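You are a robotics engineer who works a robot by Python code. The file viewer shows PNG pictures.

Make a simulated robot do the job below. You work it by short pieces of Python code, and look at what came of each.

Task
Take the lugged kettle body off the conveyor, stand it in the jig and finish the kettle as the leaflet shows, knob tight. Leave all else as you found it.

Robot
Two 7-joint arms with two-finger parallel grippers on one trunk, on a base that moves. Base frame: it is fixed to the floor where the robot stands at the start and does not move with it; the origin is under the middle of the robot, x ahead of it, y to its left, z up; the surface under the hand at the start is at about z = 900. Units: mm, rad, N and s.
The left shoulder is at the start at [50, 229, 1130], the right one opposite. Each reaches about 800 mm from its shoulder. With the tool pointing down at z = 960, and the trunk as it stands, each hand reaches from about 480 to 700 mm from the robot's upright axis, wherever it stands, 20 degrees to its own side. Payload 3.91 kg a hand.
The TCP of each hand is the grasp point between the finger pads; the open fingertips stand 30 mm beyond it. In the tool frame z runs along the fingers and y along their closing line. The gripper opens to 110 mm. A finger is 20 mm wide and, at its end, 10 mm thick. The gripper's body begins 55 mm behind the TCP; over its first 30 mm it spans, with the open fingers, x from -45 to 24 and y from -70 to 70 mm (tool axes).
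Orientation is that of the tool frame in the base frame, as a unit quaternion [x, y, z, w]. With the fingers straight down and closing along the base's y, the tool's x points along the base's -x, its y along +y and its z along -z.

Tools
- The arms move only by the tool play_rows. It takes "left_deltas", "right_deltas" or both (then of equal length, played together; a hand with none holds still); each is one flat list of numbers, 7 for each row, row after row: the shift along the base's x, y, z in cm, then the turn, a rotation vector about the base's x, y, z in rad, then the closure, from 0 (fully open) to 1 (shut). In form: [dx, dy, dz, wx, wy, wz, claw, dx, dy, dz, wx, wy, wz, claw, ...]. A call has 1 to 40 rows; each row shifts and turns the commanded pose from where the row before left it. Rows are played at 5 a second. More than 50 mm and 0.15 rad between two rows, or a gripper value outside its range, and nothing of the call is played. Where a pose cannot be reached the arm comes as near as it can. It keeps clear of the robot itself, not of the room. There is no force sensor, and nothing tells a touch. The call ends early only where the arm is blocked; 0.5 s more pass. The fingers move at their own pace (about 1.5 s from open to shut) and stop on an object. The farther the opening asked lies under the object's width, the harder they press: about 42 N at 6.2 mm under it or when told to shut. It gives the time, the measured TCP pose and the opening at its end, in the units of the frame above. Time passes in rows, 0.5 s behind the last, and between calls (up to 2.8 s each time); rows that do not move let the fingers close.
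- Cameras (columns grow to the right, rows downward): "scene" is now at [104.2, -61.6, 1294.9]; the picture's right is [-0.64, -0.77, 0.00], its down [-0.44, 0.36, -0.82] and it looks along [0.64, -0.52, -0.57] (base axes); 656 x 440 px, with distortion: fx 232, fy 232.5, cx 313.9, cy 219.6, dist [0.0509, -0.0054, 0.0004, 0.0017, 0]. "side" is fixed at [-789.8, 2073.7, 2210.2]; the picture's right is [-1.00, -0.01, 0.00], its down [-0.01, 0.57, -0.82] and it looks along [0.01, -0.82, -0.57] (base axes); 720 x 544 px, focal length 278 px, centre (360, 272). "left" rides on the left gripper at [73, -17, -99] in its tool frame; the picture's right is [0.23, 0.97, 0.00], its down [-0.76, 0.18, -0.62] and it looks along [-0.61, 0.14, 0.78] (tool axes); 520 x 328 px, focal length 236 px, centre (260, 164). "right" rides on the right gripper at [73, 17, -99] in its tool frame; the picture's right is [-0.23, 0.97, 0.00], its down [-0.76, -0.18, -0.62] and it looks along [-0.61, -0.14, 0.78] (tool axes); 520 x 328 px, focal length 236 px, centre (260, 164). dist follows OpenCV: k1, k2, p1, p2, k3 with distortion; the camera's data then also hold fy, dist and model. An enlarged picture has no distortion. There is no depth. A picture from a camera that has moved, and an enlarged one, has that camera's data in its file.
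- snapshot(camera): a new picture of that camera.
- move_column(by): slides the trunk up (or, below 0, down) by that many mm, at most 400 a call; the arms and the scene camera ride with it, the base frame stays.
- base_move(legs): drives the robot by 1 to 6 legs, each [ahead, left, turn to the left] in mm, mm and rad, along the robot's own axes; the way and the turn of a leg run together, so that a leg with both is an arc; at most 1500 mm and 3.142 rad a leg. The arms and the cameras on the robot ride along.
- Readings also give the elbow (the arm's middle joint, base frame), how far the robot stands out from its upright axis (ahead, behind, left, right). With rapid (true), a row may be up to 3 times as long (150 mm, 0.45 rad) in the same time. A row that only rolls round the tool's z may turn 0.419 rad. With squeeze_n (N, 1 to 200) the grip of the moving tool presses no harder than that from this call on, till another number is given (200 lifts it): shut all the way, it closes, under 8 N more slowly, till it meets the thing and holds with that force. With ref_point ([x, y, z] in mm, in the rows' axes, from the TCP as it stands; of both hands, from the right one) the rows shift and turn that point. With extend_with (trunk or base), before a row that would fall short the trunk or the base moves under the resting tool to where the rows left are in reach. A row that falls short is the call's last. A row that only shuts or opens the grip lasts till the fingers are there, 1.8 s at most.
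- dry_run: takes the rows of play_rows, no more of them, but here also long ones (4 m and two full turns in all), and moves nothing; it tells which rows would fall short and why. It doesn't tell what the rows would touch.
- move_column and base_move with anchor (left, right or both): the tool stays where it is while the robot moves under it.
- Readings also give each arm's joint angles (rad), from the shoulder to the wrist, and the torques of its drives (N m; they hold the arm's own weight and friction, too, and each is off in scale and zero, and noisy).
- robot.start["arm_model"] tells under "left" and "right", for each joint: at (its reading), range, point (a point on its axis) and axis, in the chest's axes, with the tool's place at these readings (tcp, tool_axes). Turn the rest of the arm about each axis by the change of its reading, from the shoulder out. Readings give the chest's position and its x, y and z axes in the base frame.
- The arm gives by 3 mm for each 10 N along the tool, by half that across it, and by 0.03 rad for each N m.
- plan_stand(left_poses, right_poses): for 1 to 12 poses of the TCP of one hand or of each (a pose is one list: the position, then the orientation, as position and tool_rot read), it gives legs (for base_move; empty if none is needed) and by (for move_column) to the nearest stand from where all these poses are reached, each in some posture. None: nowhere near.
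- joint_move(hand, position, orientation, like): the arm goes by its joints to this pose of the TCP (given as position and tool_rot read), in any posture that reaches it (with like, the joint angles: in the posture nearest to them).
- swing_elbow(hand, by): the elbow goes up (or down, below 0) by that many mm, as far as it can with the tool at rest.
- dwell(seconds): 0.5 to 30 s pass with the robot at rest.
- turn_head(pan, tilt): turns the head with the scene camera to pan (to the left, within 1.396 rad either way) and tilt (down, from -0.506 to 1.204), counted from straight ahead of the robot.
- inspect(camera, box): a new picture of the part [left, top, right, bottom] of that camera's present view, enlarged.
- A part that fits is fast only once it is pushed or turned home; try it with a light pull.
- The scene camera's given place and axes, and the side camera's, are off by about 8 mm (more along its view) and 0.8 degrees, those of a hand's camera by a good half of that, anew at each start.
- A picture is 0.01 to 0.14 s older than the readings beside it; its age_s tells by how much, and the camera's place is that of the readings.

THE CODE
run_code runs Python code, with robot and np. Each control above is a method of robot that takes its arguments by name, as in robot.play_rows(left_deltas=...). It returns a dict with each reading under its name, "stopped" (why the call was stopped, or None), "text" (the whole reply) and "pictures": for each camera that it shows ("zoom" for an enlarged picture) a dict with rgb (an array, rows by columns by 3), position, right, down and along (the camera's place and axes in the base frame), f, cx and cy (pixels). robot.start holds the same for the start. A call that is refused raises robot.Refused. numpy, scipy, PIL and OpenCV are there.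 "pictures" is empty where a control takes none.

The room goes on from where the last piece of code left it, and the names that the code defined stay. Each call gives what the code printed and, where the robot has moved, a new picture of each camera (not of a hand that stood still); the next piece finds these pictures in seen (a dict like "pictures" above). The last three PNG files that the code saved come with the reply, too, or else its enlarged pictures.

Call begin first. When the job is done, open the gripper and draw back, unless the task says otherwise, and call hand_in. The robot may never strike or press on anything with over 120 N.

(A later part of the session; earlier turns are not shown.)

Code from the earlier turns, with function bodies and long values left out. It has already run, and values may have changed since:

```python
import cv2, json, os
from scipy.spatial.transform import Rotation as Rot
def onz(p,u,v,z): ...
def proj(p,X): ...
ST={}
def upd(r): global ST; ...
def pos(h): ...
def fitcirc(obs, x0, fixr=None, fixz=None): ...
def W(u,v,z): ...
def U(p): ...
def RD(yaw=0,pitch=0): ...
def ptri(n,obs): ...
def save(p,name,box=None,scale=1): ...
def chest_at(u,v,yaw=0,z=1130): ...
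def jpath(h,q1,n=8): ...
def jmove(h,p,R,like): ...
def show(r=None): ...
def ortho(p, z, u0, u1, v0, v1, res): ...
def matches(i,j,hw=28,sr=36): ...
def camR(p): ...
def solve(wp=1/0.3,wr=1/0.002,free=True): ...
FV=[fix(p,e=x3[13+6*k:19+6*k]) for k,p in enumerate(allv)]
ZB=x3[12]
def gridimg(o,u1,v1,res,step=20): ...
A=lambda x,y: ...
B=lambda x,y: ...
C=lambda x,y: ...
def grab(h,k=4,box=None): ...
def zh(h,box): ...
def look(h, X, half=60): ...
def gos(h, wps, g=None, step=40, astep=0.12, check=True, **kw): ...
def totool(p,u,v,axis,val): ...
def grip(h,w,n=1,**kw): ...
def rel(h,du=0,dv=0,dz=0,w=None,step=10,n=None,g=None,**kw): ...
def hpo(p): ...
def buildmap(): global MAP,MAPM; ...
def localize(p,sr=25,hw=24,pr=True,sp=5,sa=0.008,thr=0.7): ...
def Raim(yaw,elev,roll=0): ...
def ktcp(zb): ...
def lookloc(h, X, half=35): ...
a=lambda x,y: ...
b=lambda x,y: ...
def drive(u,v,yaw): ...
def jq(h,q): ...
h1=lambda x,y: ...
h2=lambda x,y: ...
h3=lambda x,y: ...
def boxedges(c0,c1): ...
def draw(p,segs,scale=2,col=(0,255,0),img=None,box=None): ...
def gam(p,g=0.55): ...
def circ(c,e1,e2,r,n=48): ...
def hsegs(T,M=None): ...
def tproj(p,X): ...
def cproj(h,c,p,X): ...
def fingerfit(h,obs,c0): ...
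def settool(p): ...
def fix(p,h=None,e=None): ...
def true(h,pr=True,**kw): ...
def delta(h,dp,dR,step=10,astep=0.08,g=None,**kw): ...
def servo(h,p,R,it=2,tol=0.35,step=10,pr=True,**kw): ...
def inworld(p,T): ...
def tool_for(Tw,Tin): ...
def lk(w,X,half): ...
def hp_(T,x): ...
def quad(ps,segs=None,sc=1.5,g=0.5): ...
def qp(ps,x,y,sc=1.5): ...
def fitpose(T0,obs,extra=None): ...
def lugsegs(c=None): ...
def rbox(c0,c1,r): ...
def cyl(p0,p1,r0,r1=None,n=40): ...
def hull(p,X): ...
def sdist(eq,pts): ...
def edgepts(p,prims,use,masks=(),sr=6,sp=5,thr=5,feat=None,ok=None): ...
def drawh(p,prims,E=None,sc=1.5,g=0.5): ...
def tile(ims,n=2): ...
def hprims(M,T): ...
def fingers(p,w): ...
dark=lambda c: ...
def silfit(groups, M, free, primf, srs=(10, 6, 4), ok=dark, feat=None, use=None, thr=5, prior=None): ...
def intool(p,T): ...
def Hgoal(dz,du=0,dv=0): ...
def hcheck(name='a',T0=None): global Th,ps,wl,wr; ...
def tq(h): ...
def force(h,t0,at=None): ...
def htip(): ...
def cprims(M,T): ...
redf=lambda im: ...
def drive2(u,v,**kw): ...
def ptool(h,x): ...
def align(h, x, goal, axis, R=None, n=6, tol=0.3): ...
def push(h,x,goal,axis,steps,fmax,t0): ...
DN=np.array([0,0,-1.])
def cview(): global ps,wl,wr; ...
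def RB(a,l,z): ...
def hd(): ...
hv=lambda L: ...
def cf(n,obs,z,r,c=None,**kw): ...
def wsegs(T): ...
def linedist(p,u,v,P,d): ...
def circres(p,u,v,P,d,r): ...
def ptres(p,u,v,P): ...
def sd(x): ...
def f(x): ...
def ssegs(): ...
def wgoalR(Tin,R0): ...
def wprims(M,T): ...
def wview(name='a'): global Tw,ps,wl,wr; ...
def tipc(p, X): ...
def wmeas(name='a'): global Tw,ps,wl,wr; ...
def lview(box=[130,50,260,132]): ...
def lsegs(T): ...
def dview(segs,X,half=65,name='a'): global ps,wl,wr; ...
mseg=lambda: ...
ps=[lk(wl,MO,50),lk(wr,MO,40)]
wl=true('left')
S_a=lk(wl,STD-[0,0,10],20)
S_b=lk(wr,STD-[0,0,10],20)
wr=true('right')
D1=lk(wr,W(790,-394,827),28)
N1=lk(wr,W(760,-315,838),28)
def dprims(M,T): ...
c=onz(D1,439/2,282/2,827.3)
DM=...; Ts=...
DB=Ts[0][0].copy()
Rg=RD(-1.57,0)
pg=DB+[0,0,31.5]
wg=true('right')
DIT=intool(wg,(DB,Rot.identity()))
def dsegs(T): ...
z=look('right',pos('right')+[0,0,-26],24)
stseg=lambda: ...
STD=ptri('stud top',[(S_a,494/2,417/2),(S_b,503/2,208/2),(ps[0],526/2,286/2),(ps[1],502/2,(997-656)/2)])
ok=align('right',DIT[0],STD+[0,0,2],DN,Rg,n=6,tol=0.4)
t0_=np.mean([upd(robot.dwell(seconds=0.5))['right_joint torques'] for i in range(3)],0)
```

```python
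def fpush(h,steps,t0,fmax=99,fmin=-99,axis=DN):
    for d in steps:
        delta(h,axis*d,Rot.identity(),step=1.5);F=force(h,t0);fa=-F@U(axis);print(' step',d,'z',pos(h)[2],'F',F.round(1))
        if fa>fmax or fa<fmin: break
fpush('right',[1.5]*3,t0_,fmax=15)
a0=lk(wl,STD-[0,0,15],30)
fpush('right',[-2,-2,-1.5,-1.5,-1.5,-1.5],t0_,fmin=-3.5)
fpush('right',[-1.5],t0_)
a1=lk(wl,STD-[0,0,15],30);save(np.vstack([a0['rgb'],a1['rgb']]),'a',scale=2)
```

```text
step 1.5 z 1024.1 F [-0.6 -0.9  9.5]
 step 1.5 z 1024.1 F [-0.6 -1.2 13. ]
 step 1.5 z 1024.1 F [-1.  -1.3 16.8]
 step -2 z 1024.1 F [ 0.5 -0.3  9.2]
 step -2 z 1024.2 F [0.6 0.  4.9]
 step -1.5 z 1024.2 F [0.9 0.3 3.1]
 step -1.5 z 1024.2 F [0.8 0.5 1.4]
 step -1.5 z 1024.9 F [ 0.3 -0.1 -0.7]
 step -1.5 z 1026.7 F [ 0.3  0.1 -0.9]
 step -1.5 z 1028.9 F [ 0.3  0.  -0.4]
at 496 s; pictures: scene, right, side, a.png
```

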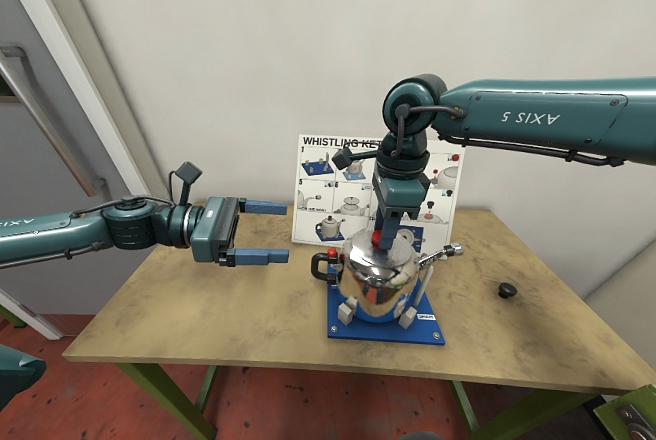

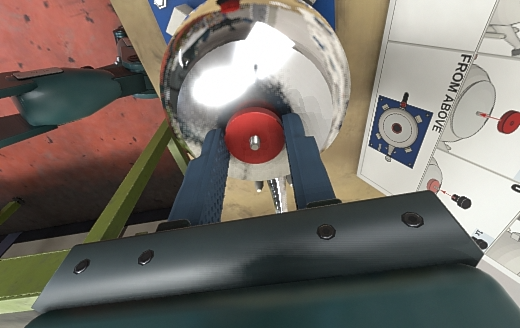

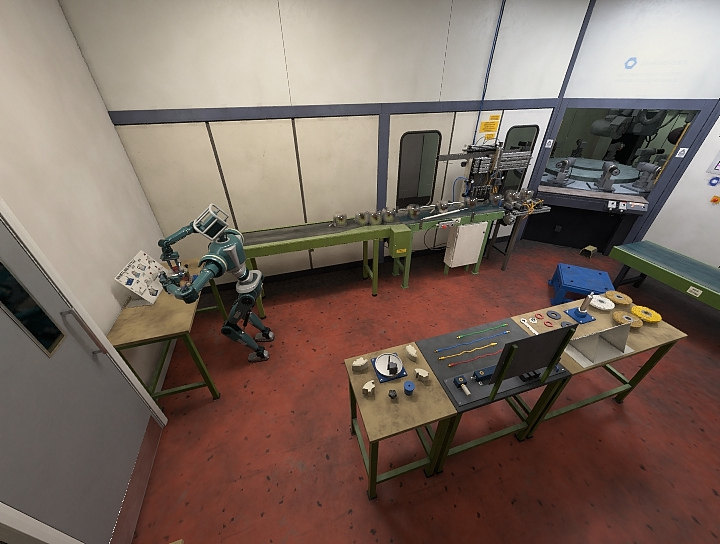

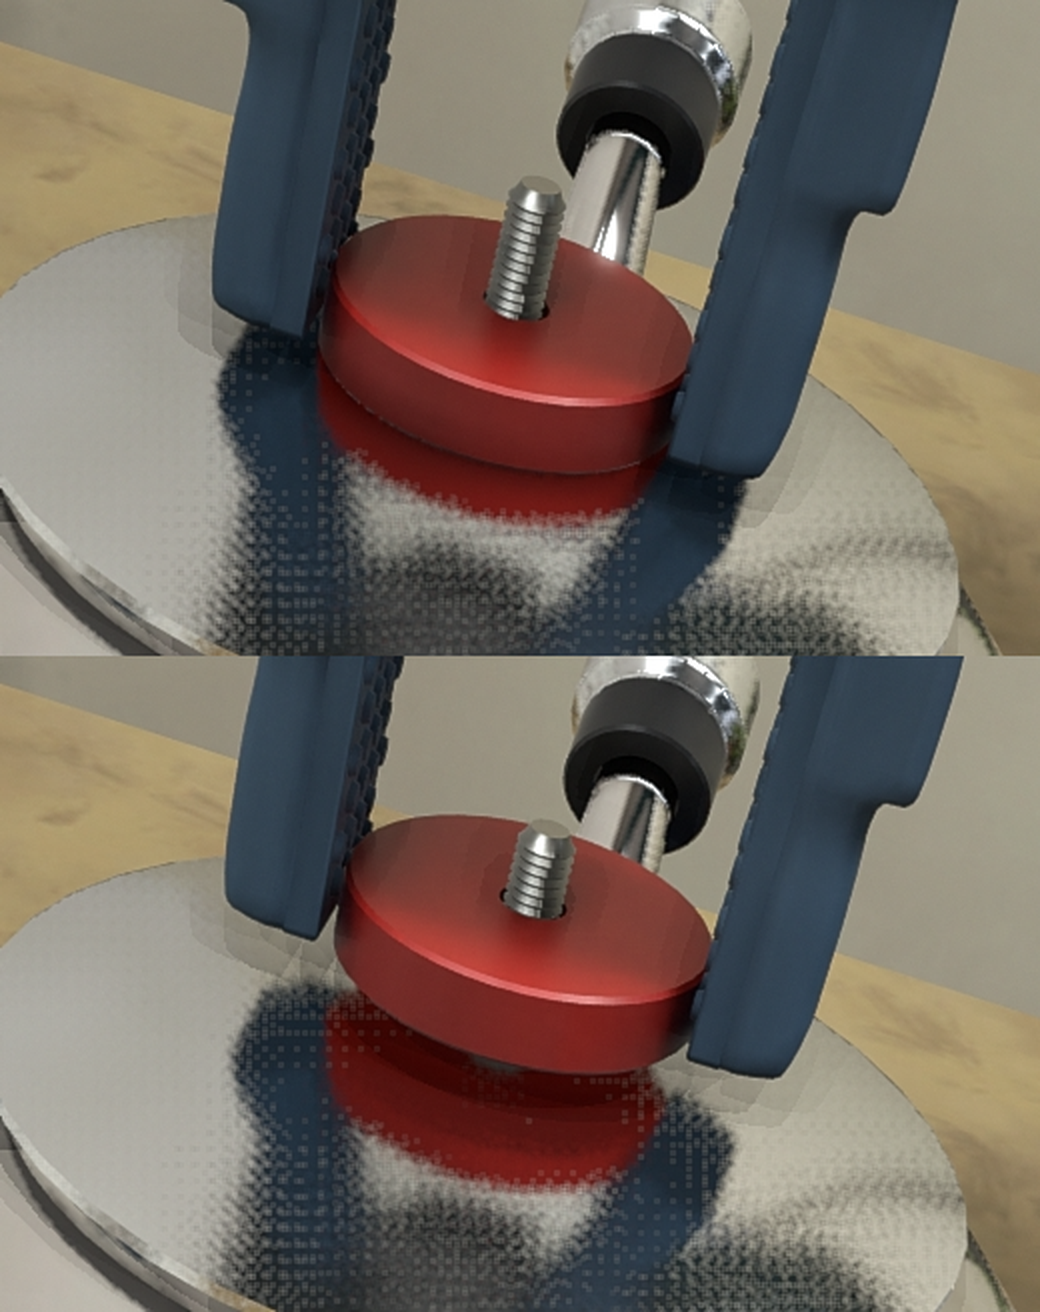

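```python
fpush('right',[1.5]*6,t0_,fmax=2.5)
grip('right',52);rel('right',dz=55,step=8);upd(robot.dwell(seconds=0.6))
dview(lambda:stseg()[:1],STD-[0,0,10],25);SV=list(ps)
c=onz(N1,435/2,(962-656)/2,848);print(U(c))
gos('right',[(W(735,-130,1100),RD(-1.2,0)),(W(750,-300,1060),RD(-0.3,0)),(W(U(c)[0]-10,U(c)[1],925),RD(0,0))],g=1-50/110,step=25);upd(robot.dwell(seconds=0.6));show()
N2=lookloc('right',c-[0,0,12],26);save(gam(N2,0.6),'b',scale=2)
```

```text
step 1.5 z 1026.6 F [-0.1 -0.2  0.6]
 step 1.5 z 1024.6 F [-0.4 -0.2  0.6]
 step 1.5 z 1023.3 F [-0.6 -0.5  2.9]
[ 755.897 -307.573  848.   ]
t 505.4 stopped None base room [278.014 103.176] -0.251 chest z 1133.5
left [ 701.3  190.2 1039.7] w 109.8 x [ 0.02  -0.15   0.988] z [ 0.16  -0.975 -0.152] 
    q [1.192, 1.55, -1.438, 2.246, -0.124, 0.443, -1.689] tq [6.54, 3.62, 6.06, 2.9, 0.51, 0.11, 0.06] elb [ 488.  605. 1127.]
right [ 744.2 -308.3  925. ] w 49.6 x [-1.     0.002 -0.009] z [ 0.009  0.003 -1.   ] 
    q [1.607, 0.761, -1.689, 1.34, -1.524, 1.477, -2.815] tq [13.55, -0.25, 6.75, -0.56, 0.01, 0.01, 0.02] elb [ 455. -387. 1140.]
loc n 156 shift [-0.03  1.51  0.91] rot mrad [ 1.6 -2.  -0.5] res 0.038
at 505 s; pictures: scene, right, side, a.png, b.png
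```

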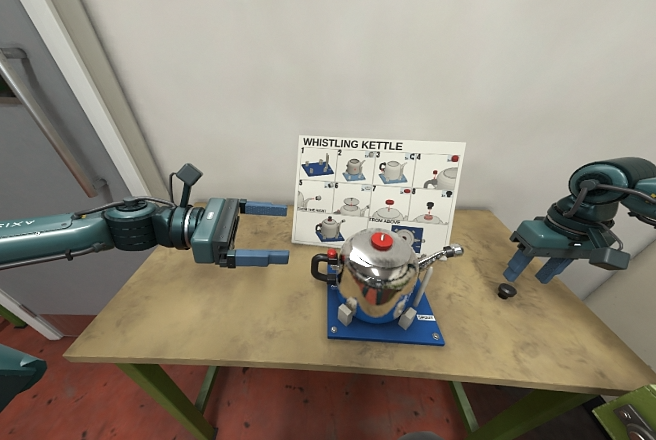

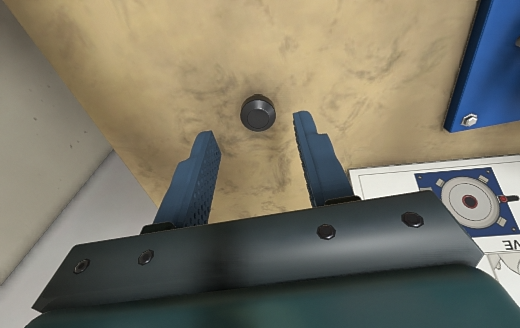

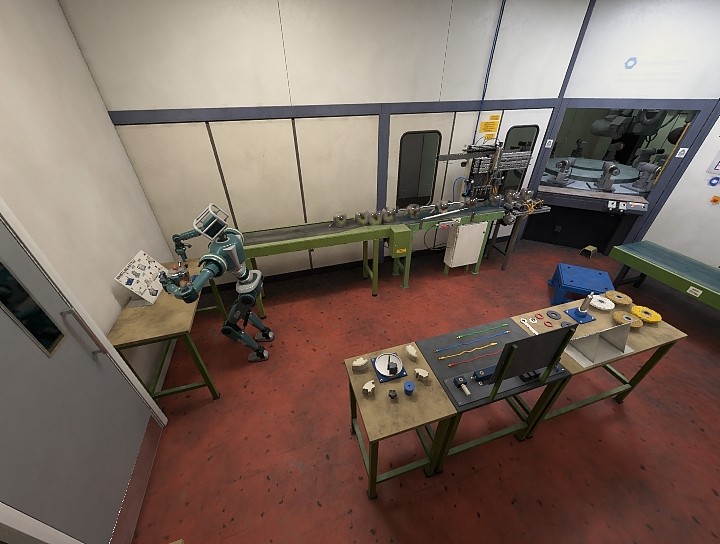

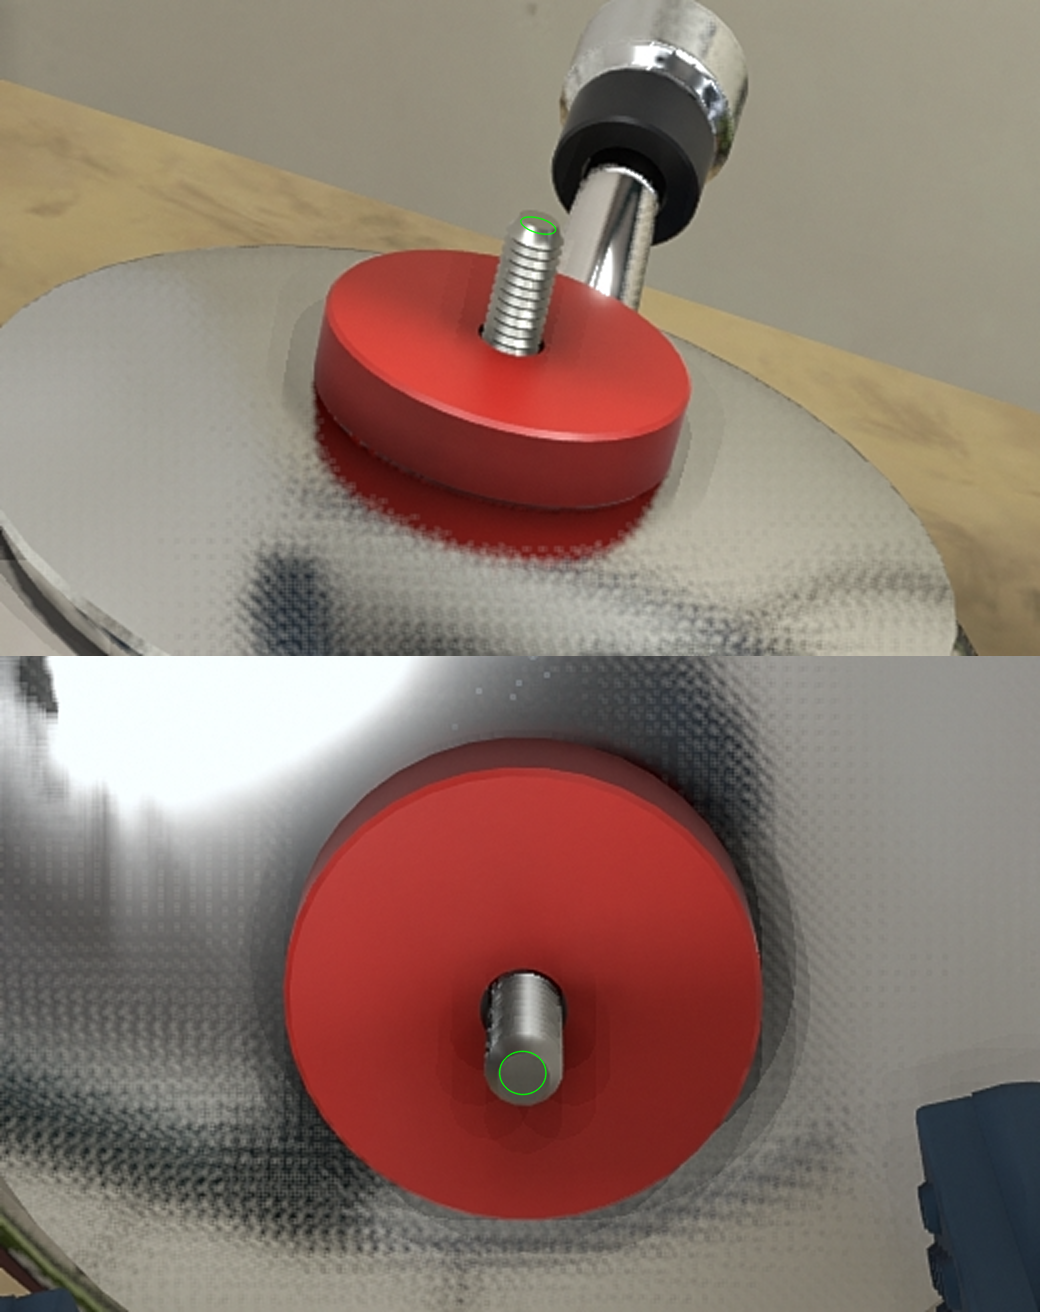

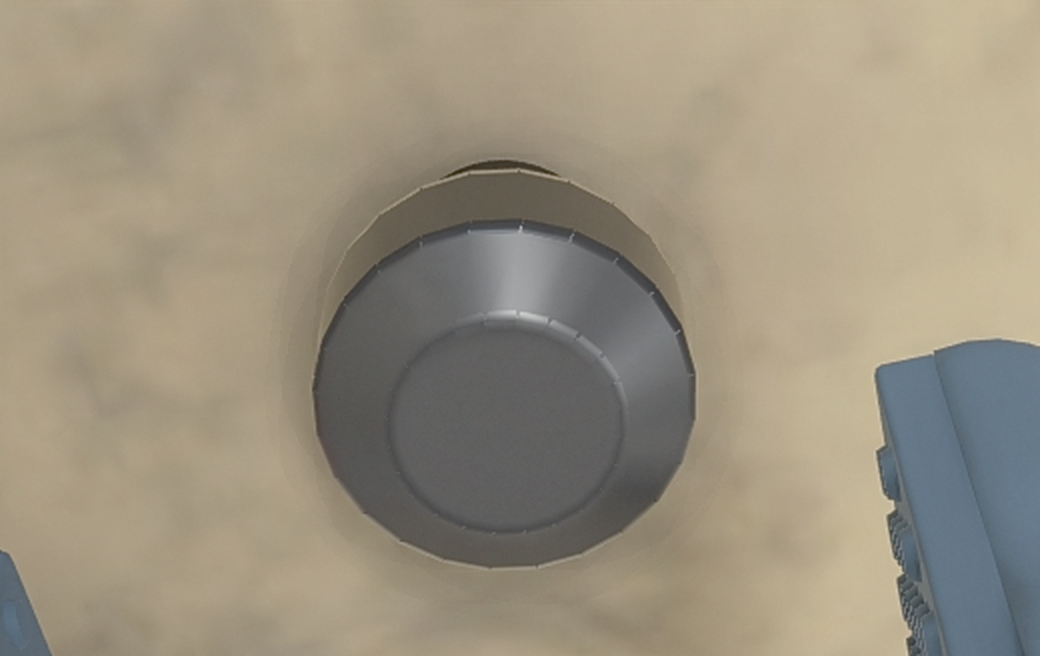

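```python
import inspect as _i
show()
```

```text
t 505.4 stopped None base room [278.014 103.176] -0.251 chest z 1133.5
left [ 701.3  190.2 1039.7] w 109.8 x [ 0.02  -0.15   0.988] z [ 0.16  -0.975 -0.152] 
    q [1.192, 1.55, -1.438, 2.246, -0.124, 0.443, -1.689] tq [6.54, 3.62, 6.06, 2.9, 0.51, 0.11, 0.06] elb [ 488.  605. 1127.]
right [ 744.2 -308.3  925. ] w 49.6 x [-1.     0.002 -0.009] z [ 0.009  0.003 -1.   ] 
    q [1.607, 0.761, -1.689, 1.34, -1.524, 1.477, -2.815] tq [13.55, -0.25, 6.75, -0.56, 0.01, 0.01, 0.02] elb [ 455. -387. 1140.]
at 505 s; pictures: none, as the robot has not moved
```

```python
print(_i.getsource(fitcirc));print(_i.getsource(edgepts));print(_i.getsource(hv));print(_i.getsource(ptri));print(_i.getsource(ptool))
KC=W(755.9,-307.6,848)
x=cf('head upper',[(N1,[(260,275),(616,290),(430,93),(450,488)]),(N2,[(313,392),(696,395),(505,220),(510,569)])],845,15,c=KC)
ptri('top',[(N1,(435,306)),(N2,(507,424))])
save(tile([cv2.resize(gam(N1)['rgb'] if isinstance(gam(N1),dict) else gam(N1),None,fx=2,fy=2),cv2.resize(gam(N2)['rgb'] if isinstance(gam(N2),dict) else gam(N2),None,fx=2,fy=2)],1),'a')
```

```text
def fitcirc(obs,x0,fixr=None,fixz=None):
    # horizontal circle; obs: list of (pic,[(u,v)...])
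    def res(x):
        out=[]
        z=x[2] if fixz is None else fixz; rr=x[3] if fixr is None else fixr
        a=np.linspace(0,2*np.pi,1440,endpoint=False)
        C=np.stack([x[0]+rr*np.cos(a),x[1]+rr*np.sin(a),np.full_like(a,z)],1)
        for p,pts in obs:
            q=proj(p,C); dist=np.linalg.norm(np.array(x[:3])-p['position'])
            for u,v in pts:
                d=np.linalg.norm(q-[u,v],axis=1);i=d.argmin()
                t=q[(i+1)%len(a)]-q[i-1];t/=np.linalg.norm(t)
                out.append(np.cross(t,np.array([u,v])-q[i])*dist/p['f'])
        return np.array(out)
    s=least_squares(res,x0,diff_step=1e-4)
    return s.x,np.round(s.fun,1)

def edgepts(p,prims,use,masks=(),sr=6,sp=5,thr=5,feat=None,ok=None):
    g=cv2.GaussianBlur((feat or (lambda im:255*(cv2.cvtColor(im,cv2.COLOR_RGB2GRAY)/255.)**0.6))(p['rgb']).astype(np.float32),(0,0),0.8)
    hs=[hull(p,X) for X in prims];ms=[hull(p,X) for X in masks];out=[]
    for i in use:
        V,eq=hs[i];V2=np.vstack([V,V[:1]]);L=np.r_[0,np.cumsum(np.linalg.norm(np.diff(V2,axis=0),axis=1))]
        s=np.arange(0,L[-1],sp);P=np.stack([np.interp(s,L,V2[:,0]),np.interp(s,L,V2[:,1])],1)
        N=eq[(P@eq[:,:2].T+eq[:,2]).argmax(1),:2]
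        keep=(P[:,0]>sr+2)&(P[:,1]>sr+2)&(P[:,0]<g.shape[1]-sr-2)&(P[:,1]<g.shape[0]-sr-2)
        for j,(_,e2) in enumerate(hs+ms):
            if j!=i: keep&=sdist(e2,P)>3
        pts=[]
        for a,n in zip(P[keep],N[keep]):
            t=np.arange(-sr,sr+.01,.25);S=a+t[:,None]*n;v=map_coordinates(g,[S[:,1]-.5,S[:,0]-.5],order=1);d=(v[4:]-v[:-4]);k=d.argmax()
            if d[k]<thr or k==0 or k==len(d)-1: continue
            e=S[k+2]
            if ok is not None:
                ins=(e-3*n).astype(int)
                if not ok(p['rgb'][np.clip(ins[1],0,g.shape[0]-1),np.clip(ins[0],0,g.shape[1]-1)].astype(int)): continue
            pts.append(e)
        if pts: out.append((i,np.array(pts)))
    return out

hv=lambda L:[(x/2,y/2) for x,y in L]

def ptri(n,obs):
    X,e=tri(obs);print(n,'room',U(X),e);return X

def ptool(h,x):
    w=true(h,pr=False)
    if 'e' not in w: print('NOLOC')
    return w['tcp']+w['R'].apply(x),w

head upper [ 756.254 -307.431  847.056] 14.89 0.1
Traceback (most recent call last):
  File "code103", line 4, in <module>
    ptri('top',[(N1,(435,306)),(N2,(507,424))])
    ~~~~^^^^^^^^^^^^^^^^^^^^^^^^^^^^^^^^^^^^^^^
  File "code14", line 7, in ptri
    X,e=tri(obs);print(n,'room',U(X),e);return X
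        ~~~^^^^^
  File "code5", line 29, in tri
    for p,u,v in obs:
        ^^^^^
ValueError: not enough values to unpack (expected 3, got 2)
at 505 s; pictures: none, as the robot has not moved
```

```python
ptri('top',[(N1,435/2,306/2),(N2,507/2,424/2)])
KX=x[:3].copy()
x2=cf('head lower',[(N2,[(500,169),(380,213),(615,203)])],838,14.9,c=KX,fixr=14.9)
ex,ey=np.array([1.,0,0]),np.array([0,1.,0])
def kseg(c=None):
    c=KX if c is None else c
    return [circ([c[0],c[1],847],ex,ey,14.9),circ([c[0],c[1],836],ex,ey,14.9),circ([c[0],c[1],ZB],ex,ey,9)]
def G(p):
    g=gam(p);return g['rgb'] if isinstance(g,dict) else g
save(tile([draw(p,kseg(),2,img=cv2.resize(G(p),None,fx=2,fy=2)) for p in (N1,N2)],1),'a')
for i,p in enumerate(FV): print(i,U(p['position']).round(0),U(p['along']).round(2),round(p['f']))
```

```text
top room [ 756.331 -307.297  850.469] [0.1, 0.1]
head lower [ 756.191 -307.46   837.603] 14.9 0.0
0 [ 617.  361. 1136.] [ 0.61  0.14 -0.78] 711
1 [ 654.  131. 1162.] [ 0.36  0.11 -0.93] 711
2 [ 726.  325. 1129.] [ 0.38  0.19 -0.9 ] 711
3 [ 722.  187. 1145.] [ 0.16  0.52 -0.84] 711
4 [ 780.   61. 1174.] [-0.16  0.35 -0.92] 711
5 [ 836.  268. 1156.] [-0.38  0.27 -0.89] 711
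6 [ 820.  218. 1155.] [-0.26 -0.13 -0.96] 711
7 [ 800.  353. 1149.] [-0.18 -0.44 -0.88] 711
8 [ 600. -255. 1141.] [ 0.62 -0.02 -0.79] 711
9 [ 656. -104. 1170.] [ 0.35 -0.1  -0.93] 711
10 [ 706. -277. 1152.] [ 0.28 -0.16 -0.95] 711
11 [ 721. -103. 1147.] [ 0.17 -0.51 -0.84] 711
12 [ 779.  -16. 1177.] [-0.14 -0.34 -0.93] 711
13 [ 838. -168. 1164.] [-0.36 -0.27 -0.89] 711
14 [ 820. -287. 1163.] [-0.25  0.12 -0.96] 711
15 [ 792. -344. 1159.] [-0.12  0.35 -0.93] 711
at 505 s; pictures: a.png
```

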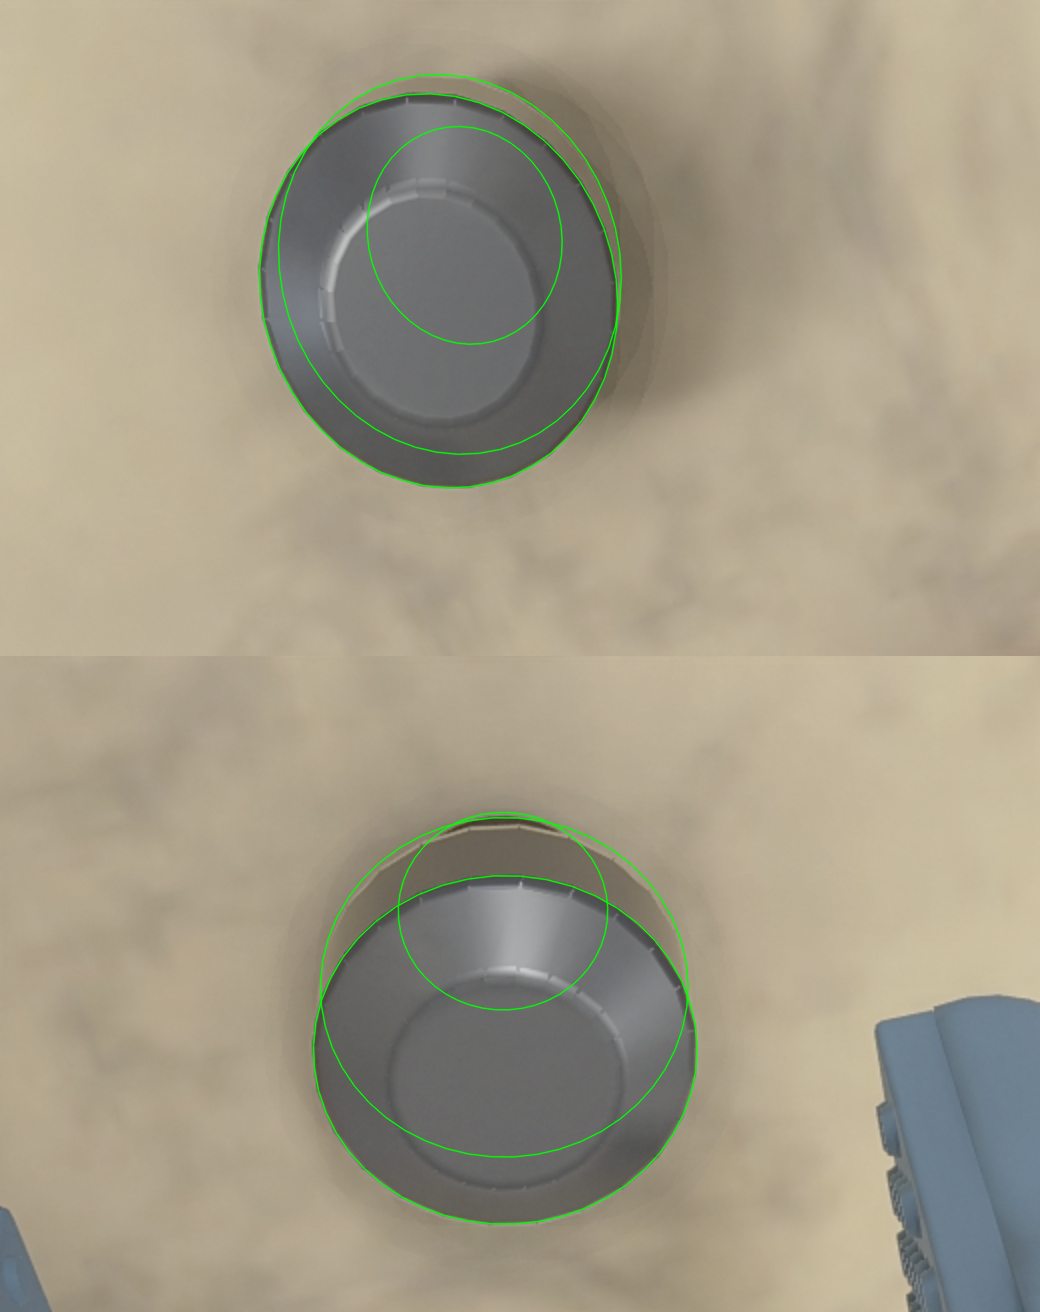

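```python
ims=[]
for i in (8,9,11,12,13,15):
    p=FV[i];q=proj(p,np.array([KX+[0,0,-12]]))[0];print(i,q,p['rgb'].shape)
    x0,y0=int(q[0])-50,int(q[1])-50
    if x0<0 or y0<0 or x0+100>p['rgb'].shape[1] or y0+100>p['rgb'].shape[0]: continue
    ims.append(cv2.resize(gam(p)['rgb'][y0:y0+100,x0:x0+100],None,fx=4,fy=4,interpolation=cv2.INTER_CUBIC))
save(tile(ims,3),'a')
```

```text
8 [679.858 357.72 ] (656, 1560, 3)
9 [450.428 474.899] (656, 1560, 3)
11 [719.446 497.273] (656, 1560, 3)
12 [896.994 737.337] (656, 1560, 3)
13 [908.    472.446] (656, 1560, 3)
15 [855.415 332.118] (656, 1560, 3)
at 505 s; pictures: a.png
```

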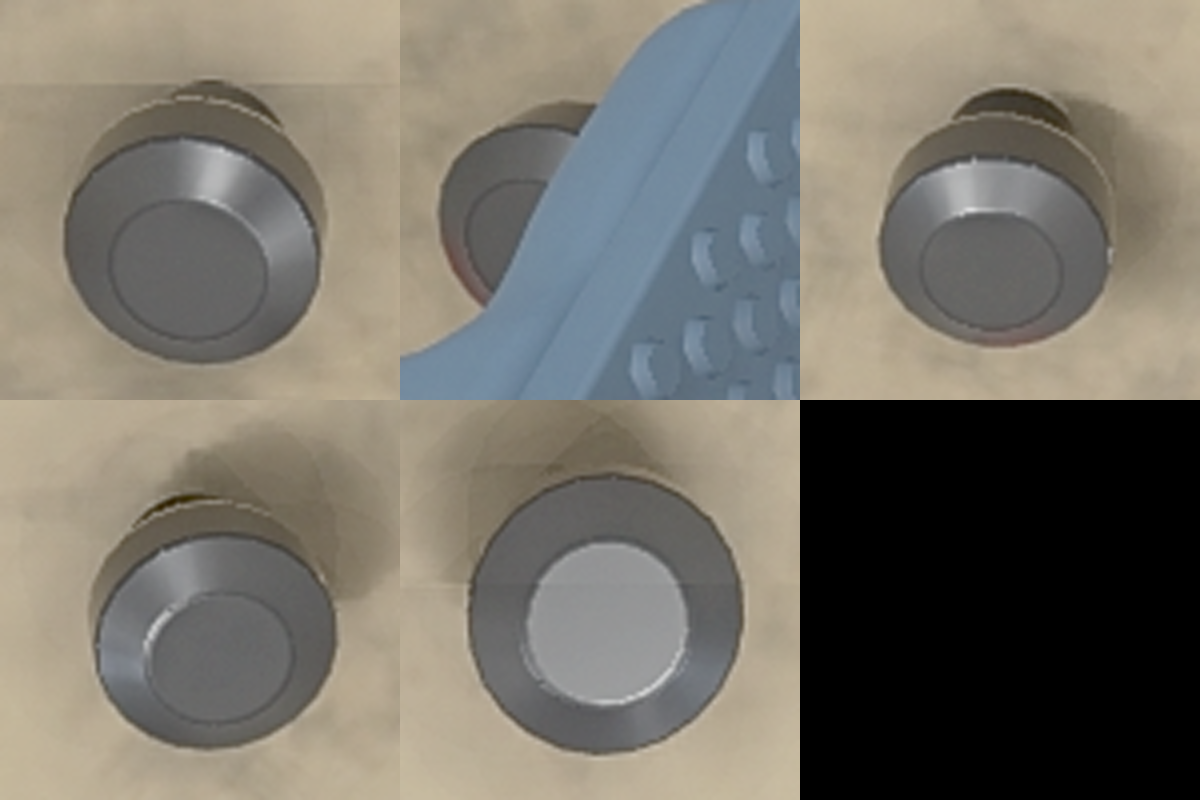

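```python
KB=np.array([KX[0],KX[1],ZB]);print(U(KB))
R0=RD(0,0)
gos('right',[(KB+[0,0,70],R0)],step=15);upd(robot.dwell(seconds=0.5))
w=servo('right',KB+[0,0,70],R0,it=2)
delta('right',np.array([0,0,-33.]),Rot.identity(),step=8);upd(robot.dwell(seconds=0.5))
w=servo('right',KB+[0,0,36.5],R0,it=3,tol=0.3,step=5)
show()
def knseg(T):
    p,R=T;e1,e2,e3=R.apply(np.eye(3))
    return [circ(p+e3*26.7,e1,e2,14.9),circ(p+e3*17.2,e1,e2,14.9),circ(p+e3*30,e1,e2,8.7),circ(p,e1,e2,8.7)]
TK=(KB,Rot.identity())
z=lk(w,KB+[0,0,18],35);save(draw(gam(z),knseg(TK),2),'a')
```

```text
[ 756.254 -307.431  820.346]
 err [ 0.32 -0.84 -1.48] mrad [5.8 1.5 1.1] loc
 err [ 0.38 -0.52  0.51] mrad [-2.9  1.5 -7.4] loc
 err [-1.01 -0.52 -0.48] mrad [-2.9 -6.9  1.2] loc
 err [-1.98 -0.4  -0.75] mrad [-2.1 -6.4  1.1] loc
 err [-0.04 -0.13  0.02] mrad [5.7 3.2 1.2] loc
 err [-0.11  0.07  0.05] mrad [-2.6  2.3  1.2] loc
 err [-0.06  0.15  0.05] mrad [-2.6  2.5  1.4] loc
t 513.4 stopped None base room [278.014 103.176] -0.251 chest z 1133.7
left [ 701.3  190.2 1039.7] w 109.8 x [ 0.02  -0.15   0.988] z [ 0.16  -0.975 -0.152] 
    q [1.19, 1.55, -1.438, 2.246, -0.122, 0.443, -1.691] tq [6.88, 3.51, 6.11, 2.8, 0.48, 0.07, 0.06] elb [ 488.  605. 1127.]
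right [ 756.9 -309.2  856. ] w 49.6 x [-1.     0.002 -0.001] z [ 0.001  0.004 -1.   ] 
    q [1.499, 0.689, -1.744, 1.22, -1.545, 1.346, -2.857] tq [14.06, 0.17, 6.24, -0.57, 0.0, 0.01, 0.01] elb [ 472. -372. 1111.]
at 513 s; pictures: scene, right, side, a.png
```

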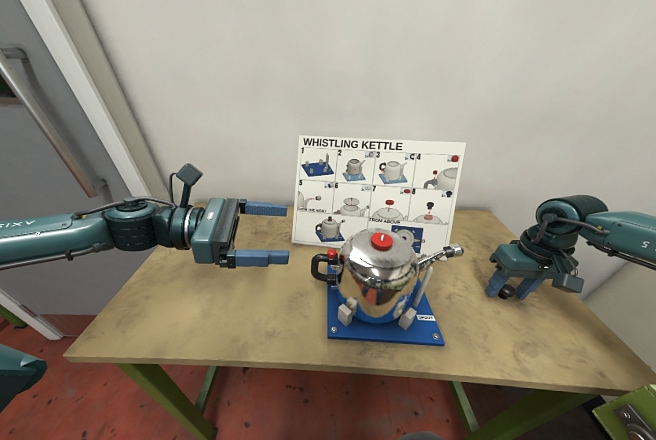

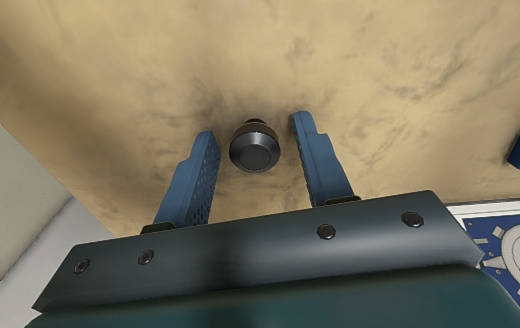

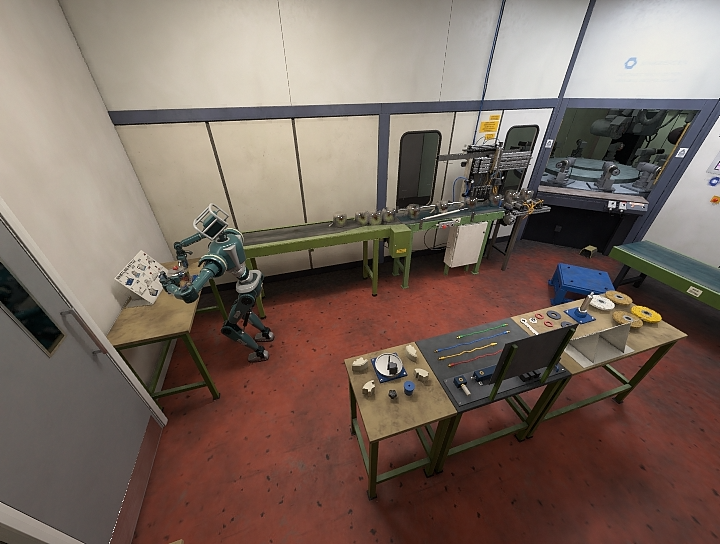

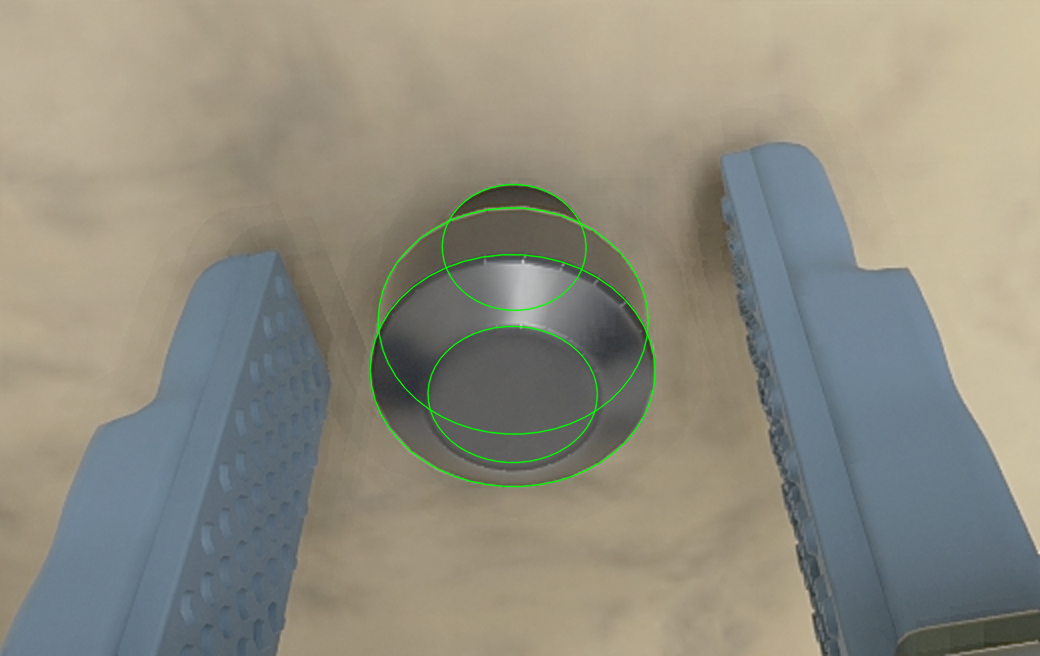

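```python
grip('right',0,squeeze_n=10);print(ST['right_width'])
grip('right',0,squeeze_n=200);print(ST['right_width'])
w=true('right');KIN=intool(w,TK);print(KIN[0].round(2),KIN[1].as_rotvec().round(3))
z0=lk(w,KB+[0,0,18],35)
rel('right',dz=40,step=10);upd(robot.dwell(seconds=0.5))
w=true('right');T=inworld(w,KIN);z1=lk(w,T[0]+[0,0,18],35)
save(tile([draw(gam(z0),knseg(TK),2),draw(gam(z1),knseg(T),2)],1),'a');show()
```

```text
29.0
28.1
loc n 102 shift [0.99 0.92 1.09] rot mrad [-0.5 -4.6 -0.7] res 0.039
[-0.03  0.04 36.45] [-0.475  3.098  0.001]
loc n 130 shift [0.89 1.71 0.22] rot mrad [ 0.9 -1.8 -1.4] res 0.039
t 517.9 stopped None base room [278.014 103.176] -0.251 chest z 1133.7
left [ 701.3  190.2 1039.7] w 109.8 x [ 0.02  -0.15   0.988] z [ 0.16  -0.975 -0.152] 
    q [1.19, 1.55, -1.438, 2.246, -0.122, 0.443, -1.691] tq [6.73, 3.74, 6.17, 2.82, 0.52, 0.1, 0.06] elb [ 488.  605. 1127.]
right [ 755.4 -308.4  897.3] w 28.1 x [-1.     0.002  0.01 ] z [-0.01   0.002 -1.   ] 
    q [1.566, 0.705, -1.721, 1.25, -1.522, 1.433, -2.848] tq [13.69, -0.01, 6.52, -0.62, -0.02, 0.0, 0.01] elb [ 466. -375. 1130.]
at 518 s; pictures: scene, right, side, a.png
```

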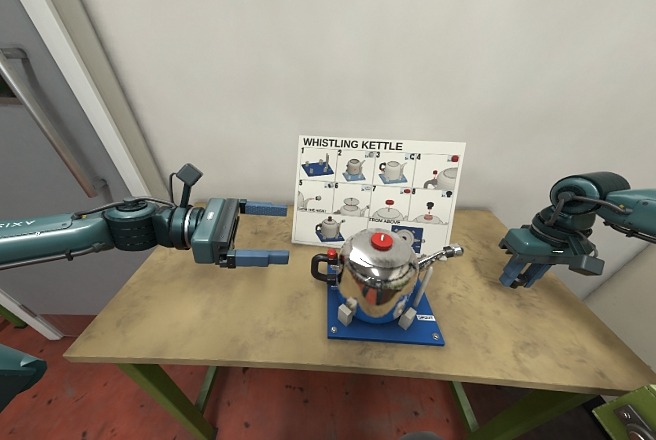

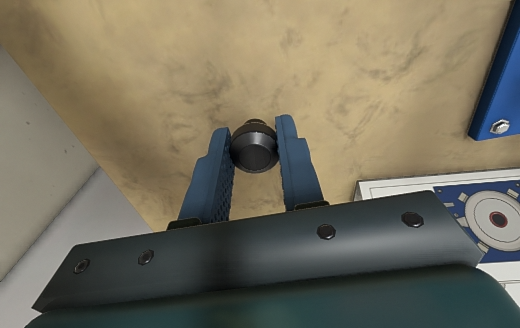

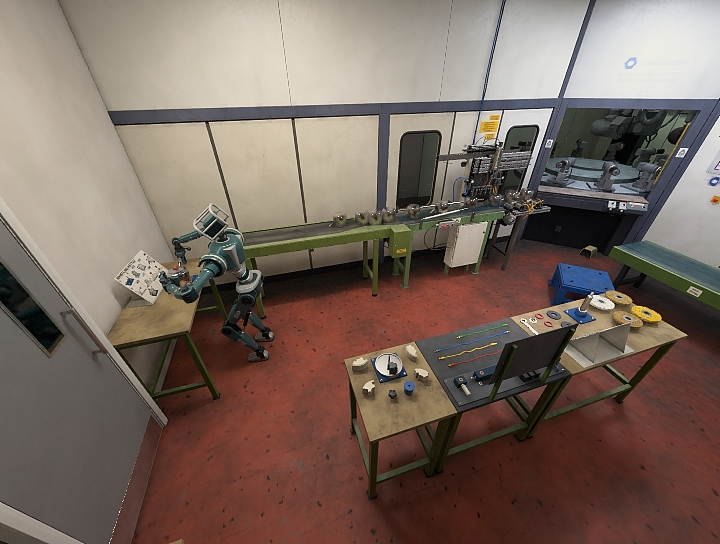

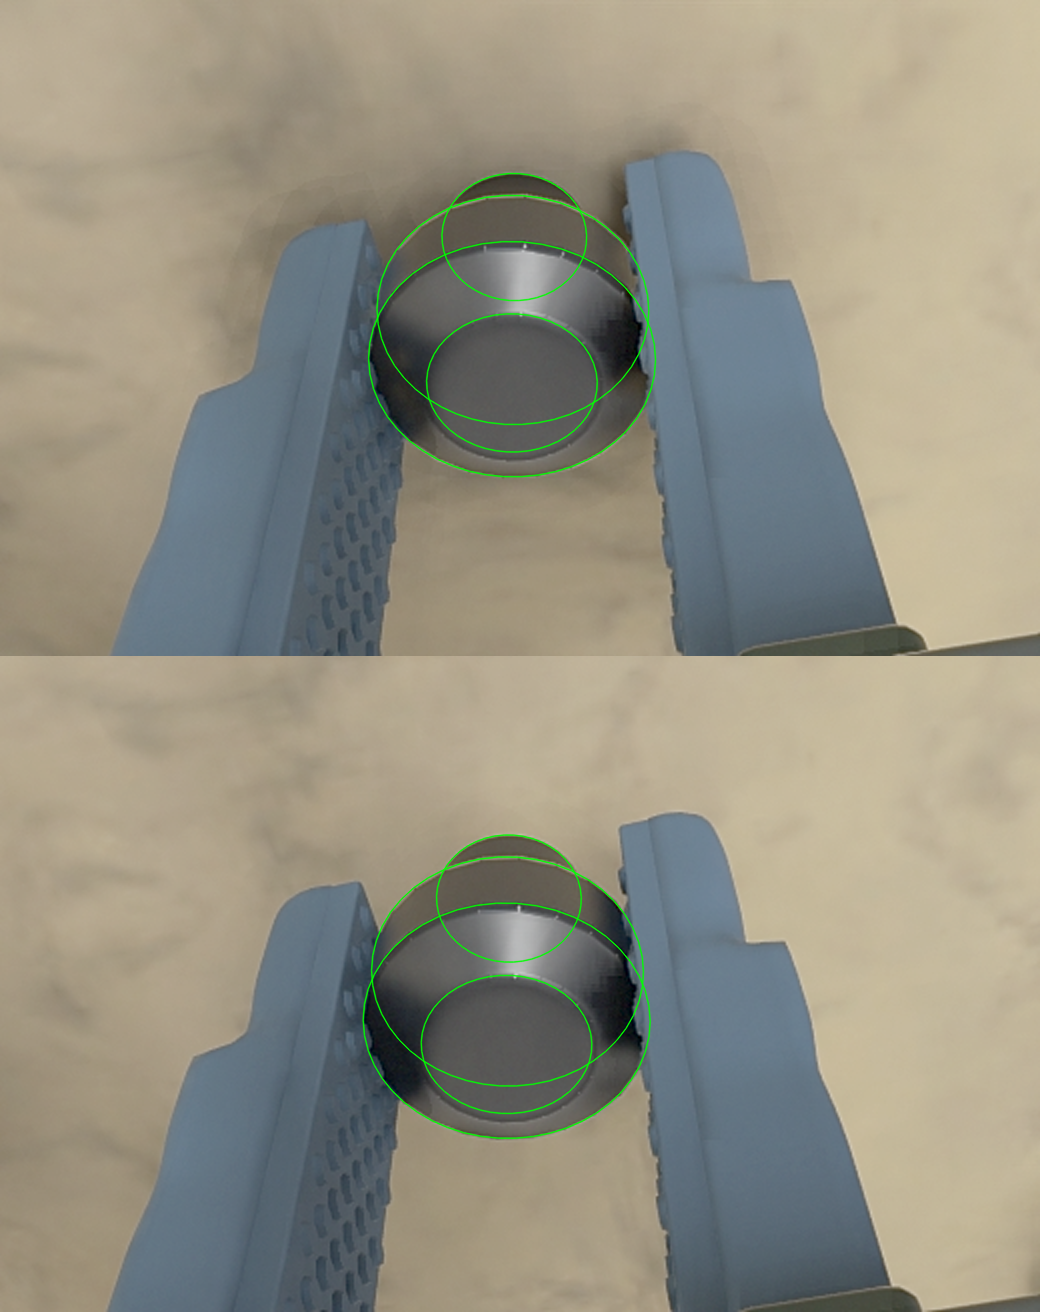

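```python
gos('right',[(W(756,-308,1095),RD(0,0)),(W(731.6,-7.8,1095),RD(0,0)),(W(731.6,-7.8,1065),RD(0,0))],step=30);upd(robot.dwell(seconds=0.5))
print(U(STD))
align('right',KIN[0],STD+[0,0,10],DN,RD(0,0),n=4)
dview(lambda:knseg(inworld(wr,KIN))+stseg(),STD+[0,0,8],40);show()
```

```text
[ 731.597   -7.787 1011.639]
 lat [0.13 1.47 0.  ] ax 3.71 rot 5.8
 lat [-0.77  0.32  0.  ] ax 0.73 rot 5.1
 lat [-0.77 -0.67  0.  ] ax 0.71 rot 5.7
 lat [-0.79 -0.7   0.  ] ax 0.72 rot 5.5
t 526.4 stopped None base room [278.014 103.176] -0.251 chest z 1130.2
left [ 701.3  190.2 1039.7] w 109.8 x [ 0.021 -0.15   0.989] z [ 0.158 -0.976 -0.151] 
    q [1.199, 1.553, -1.431, 2.25, -0.136, 0.445, -1.665] tq [6.67, 3.69, 6.05, 2.64, 0.49, 0.07, 0.08] elb [ 484.  603. 1122.]
right [ 731.5   -7.6 1058.2] w 28.1 x [-1.     0.002 -0.004] z [ 0.004  0.001 -1.   ] 
    q [1.874, 0.192, -1.607, 1.408, -1.281, 1.635, -2.168] tq [13.22, 0.95, 6.56, -1.71, 0.0, -0.01, 0.01] elb [ 547. -244. 1220.]
at 526 s; pictures: scene, right, side, a.png
```

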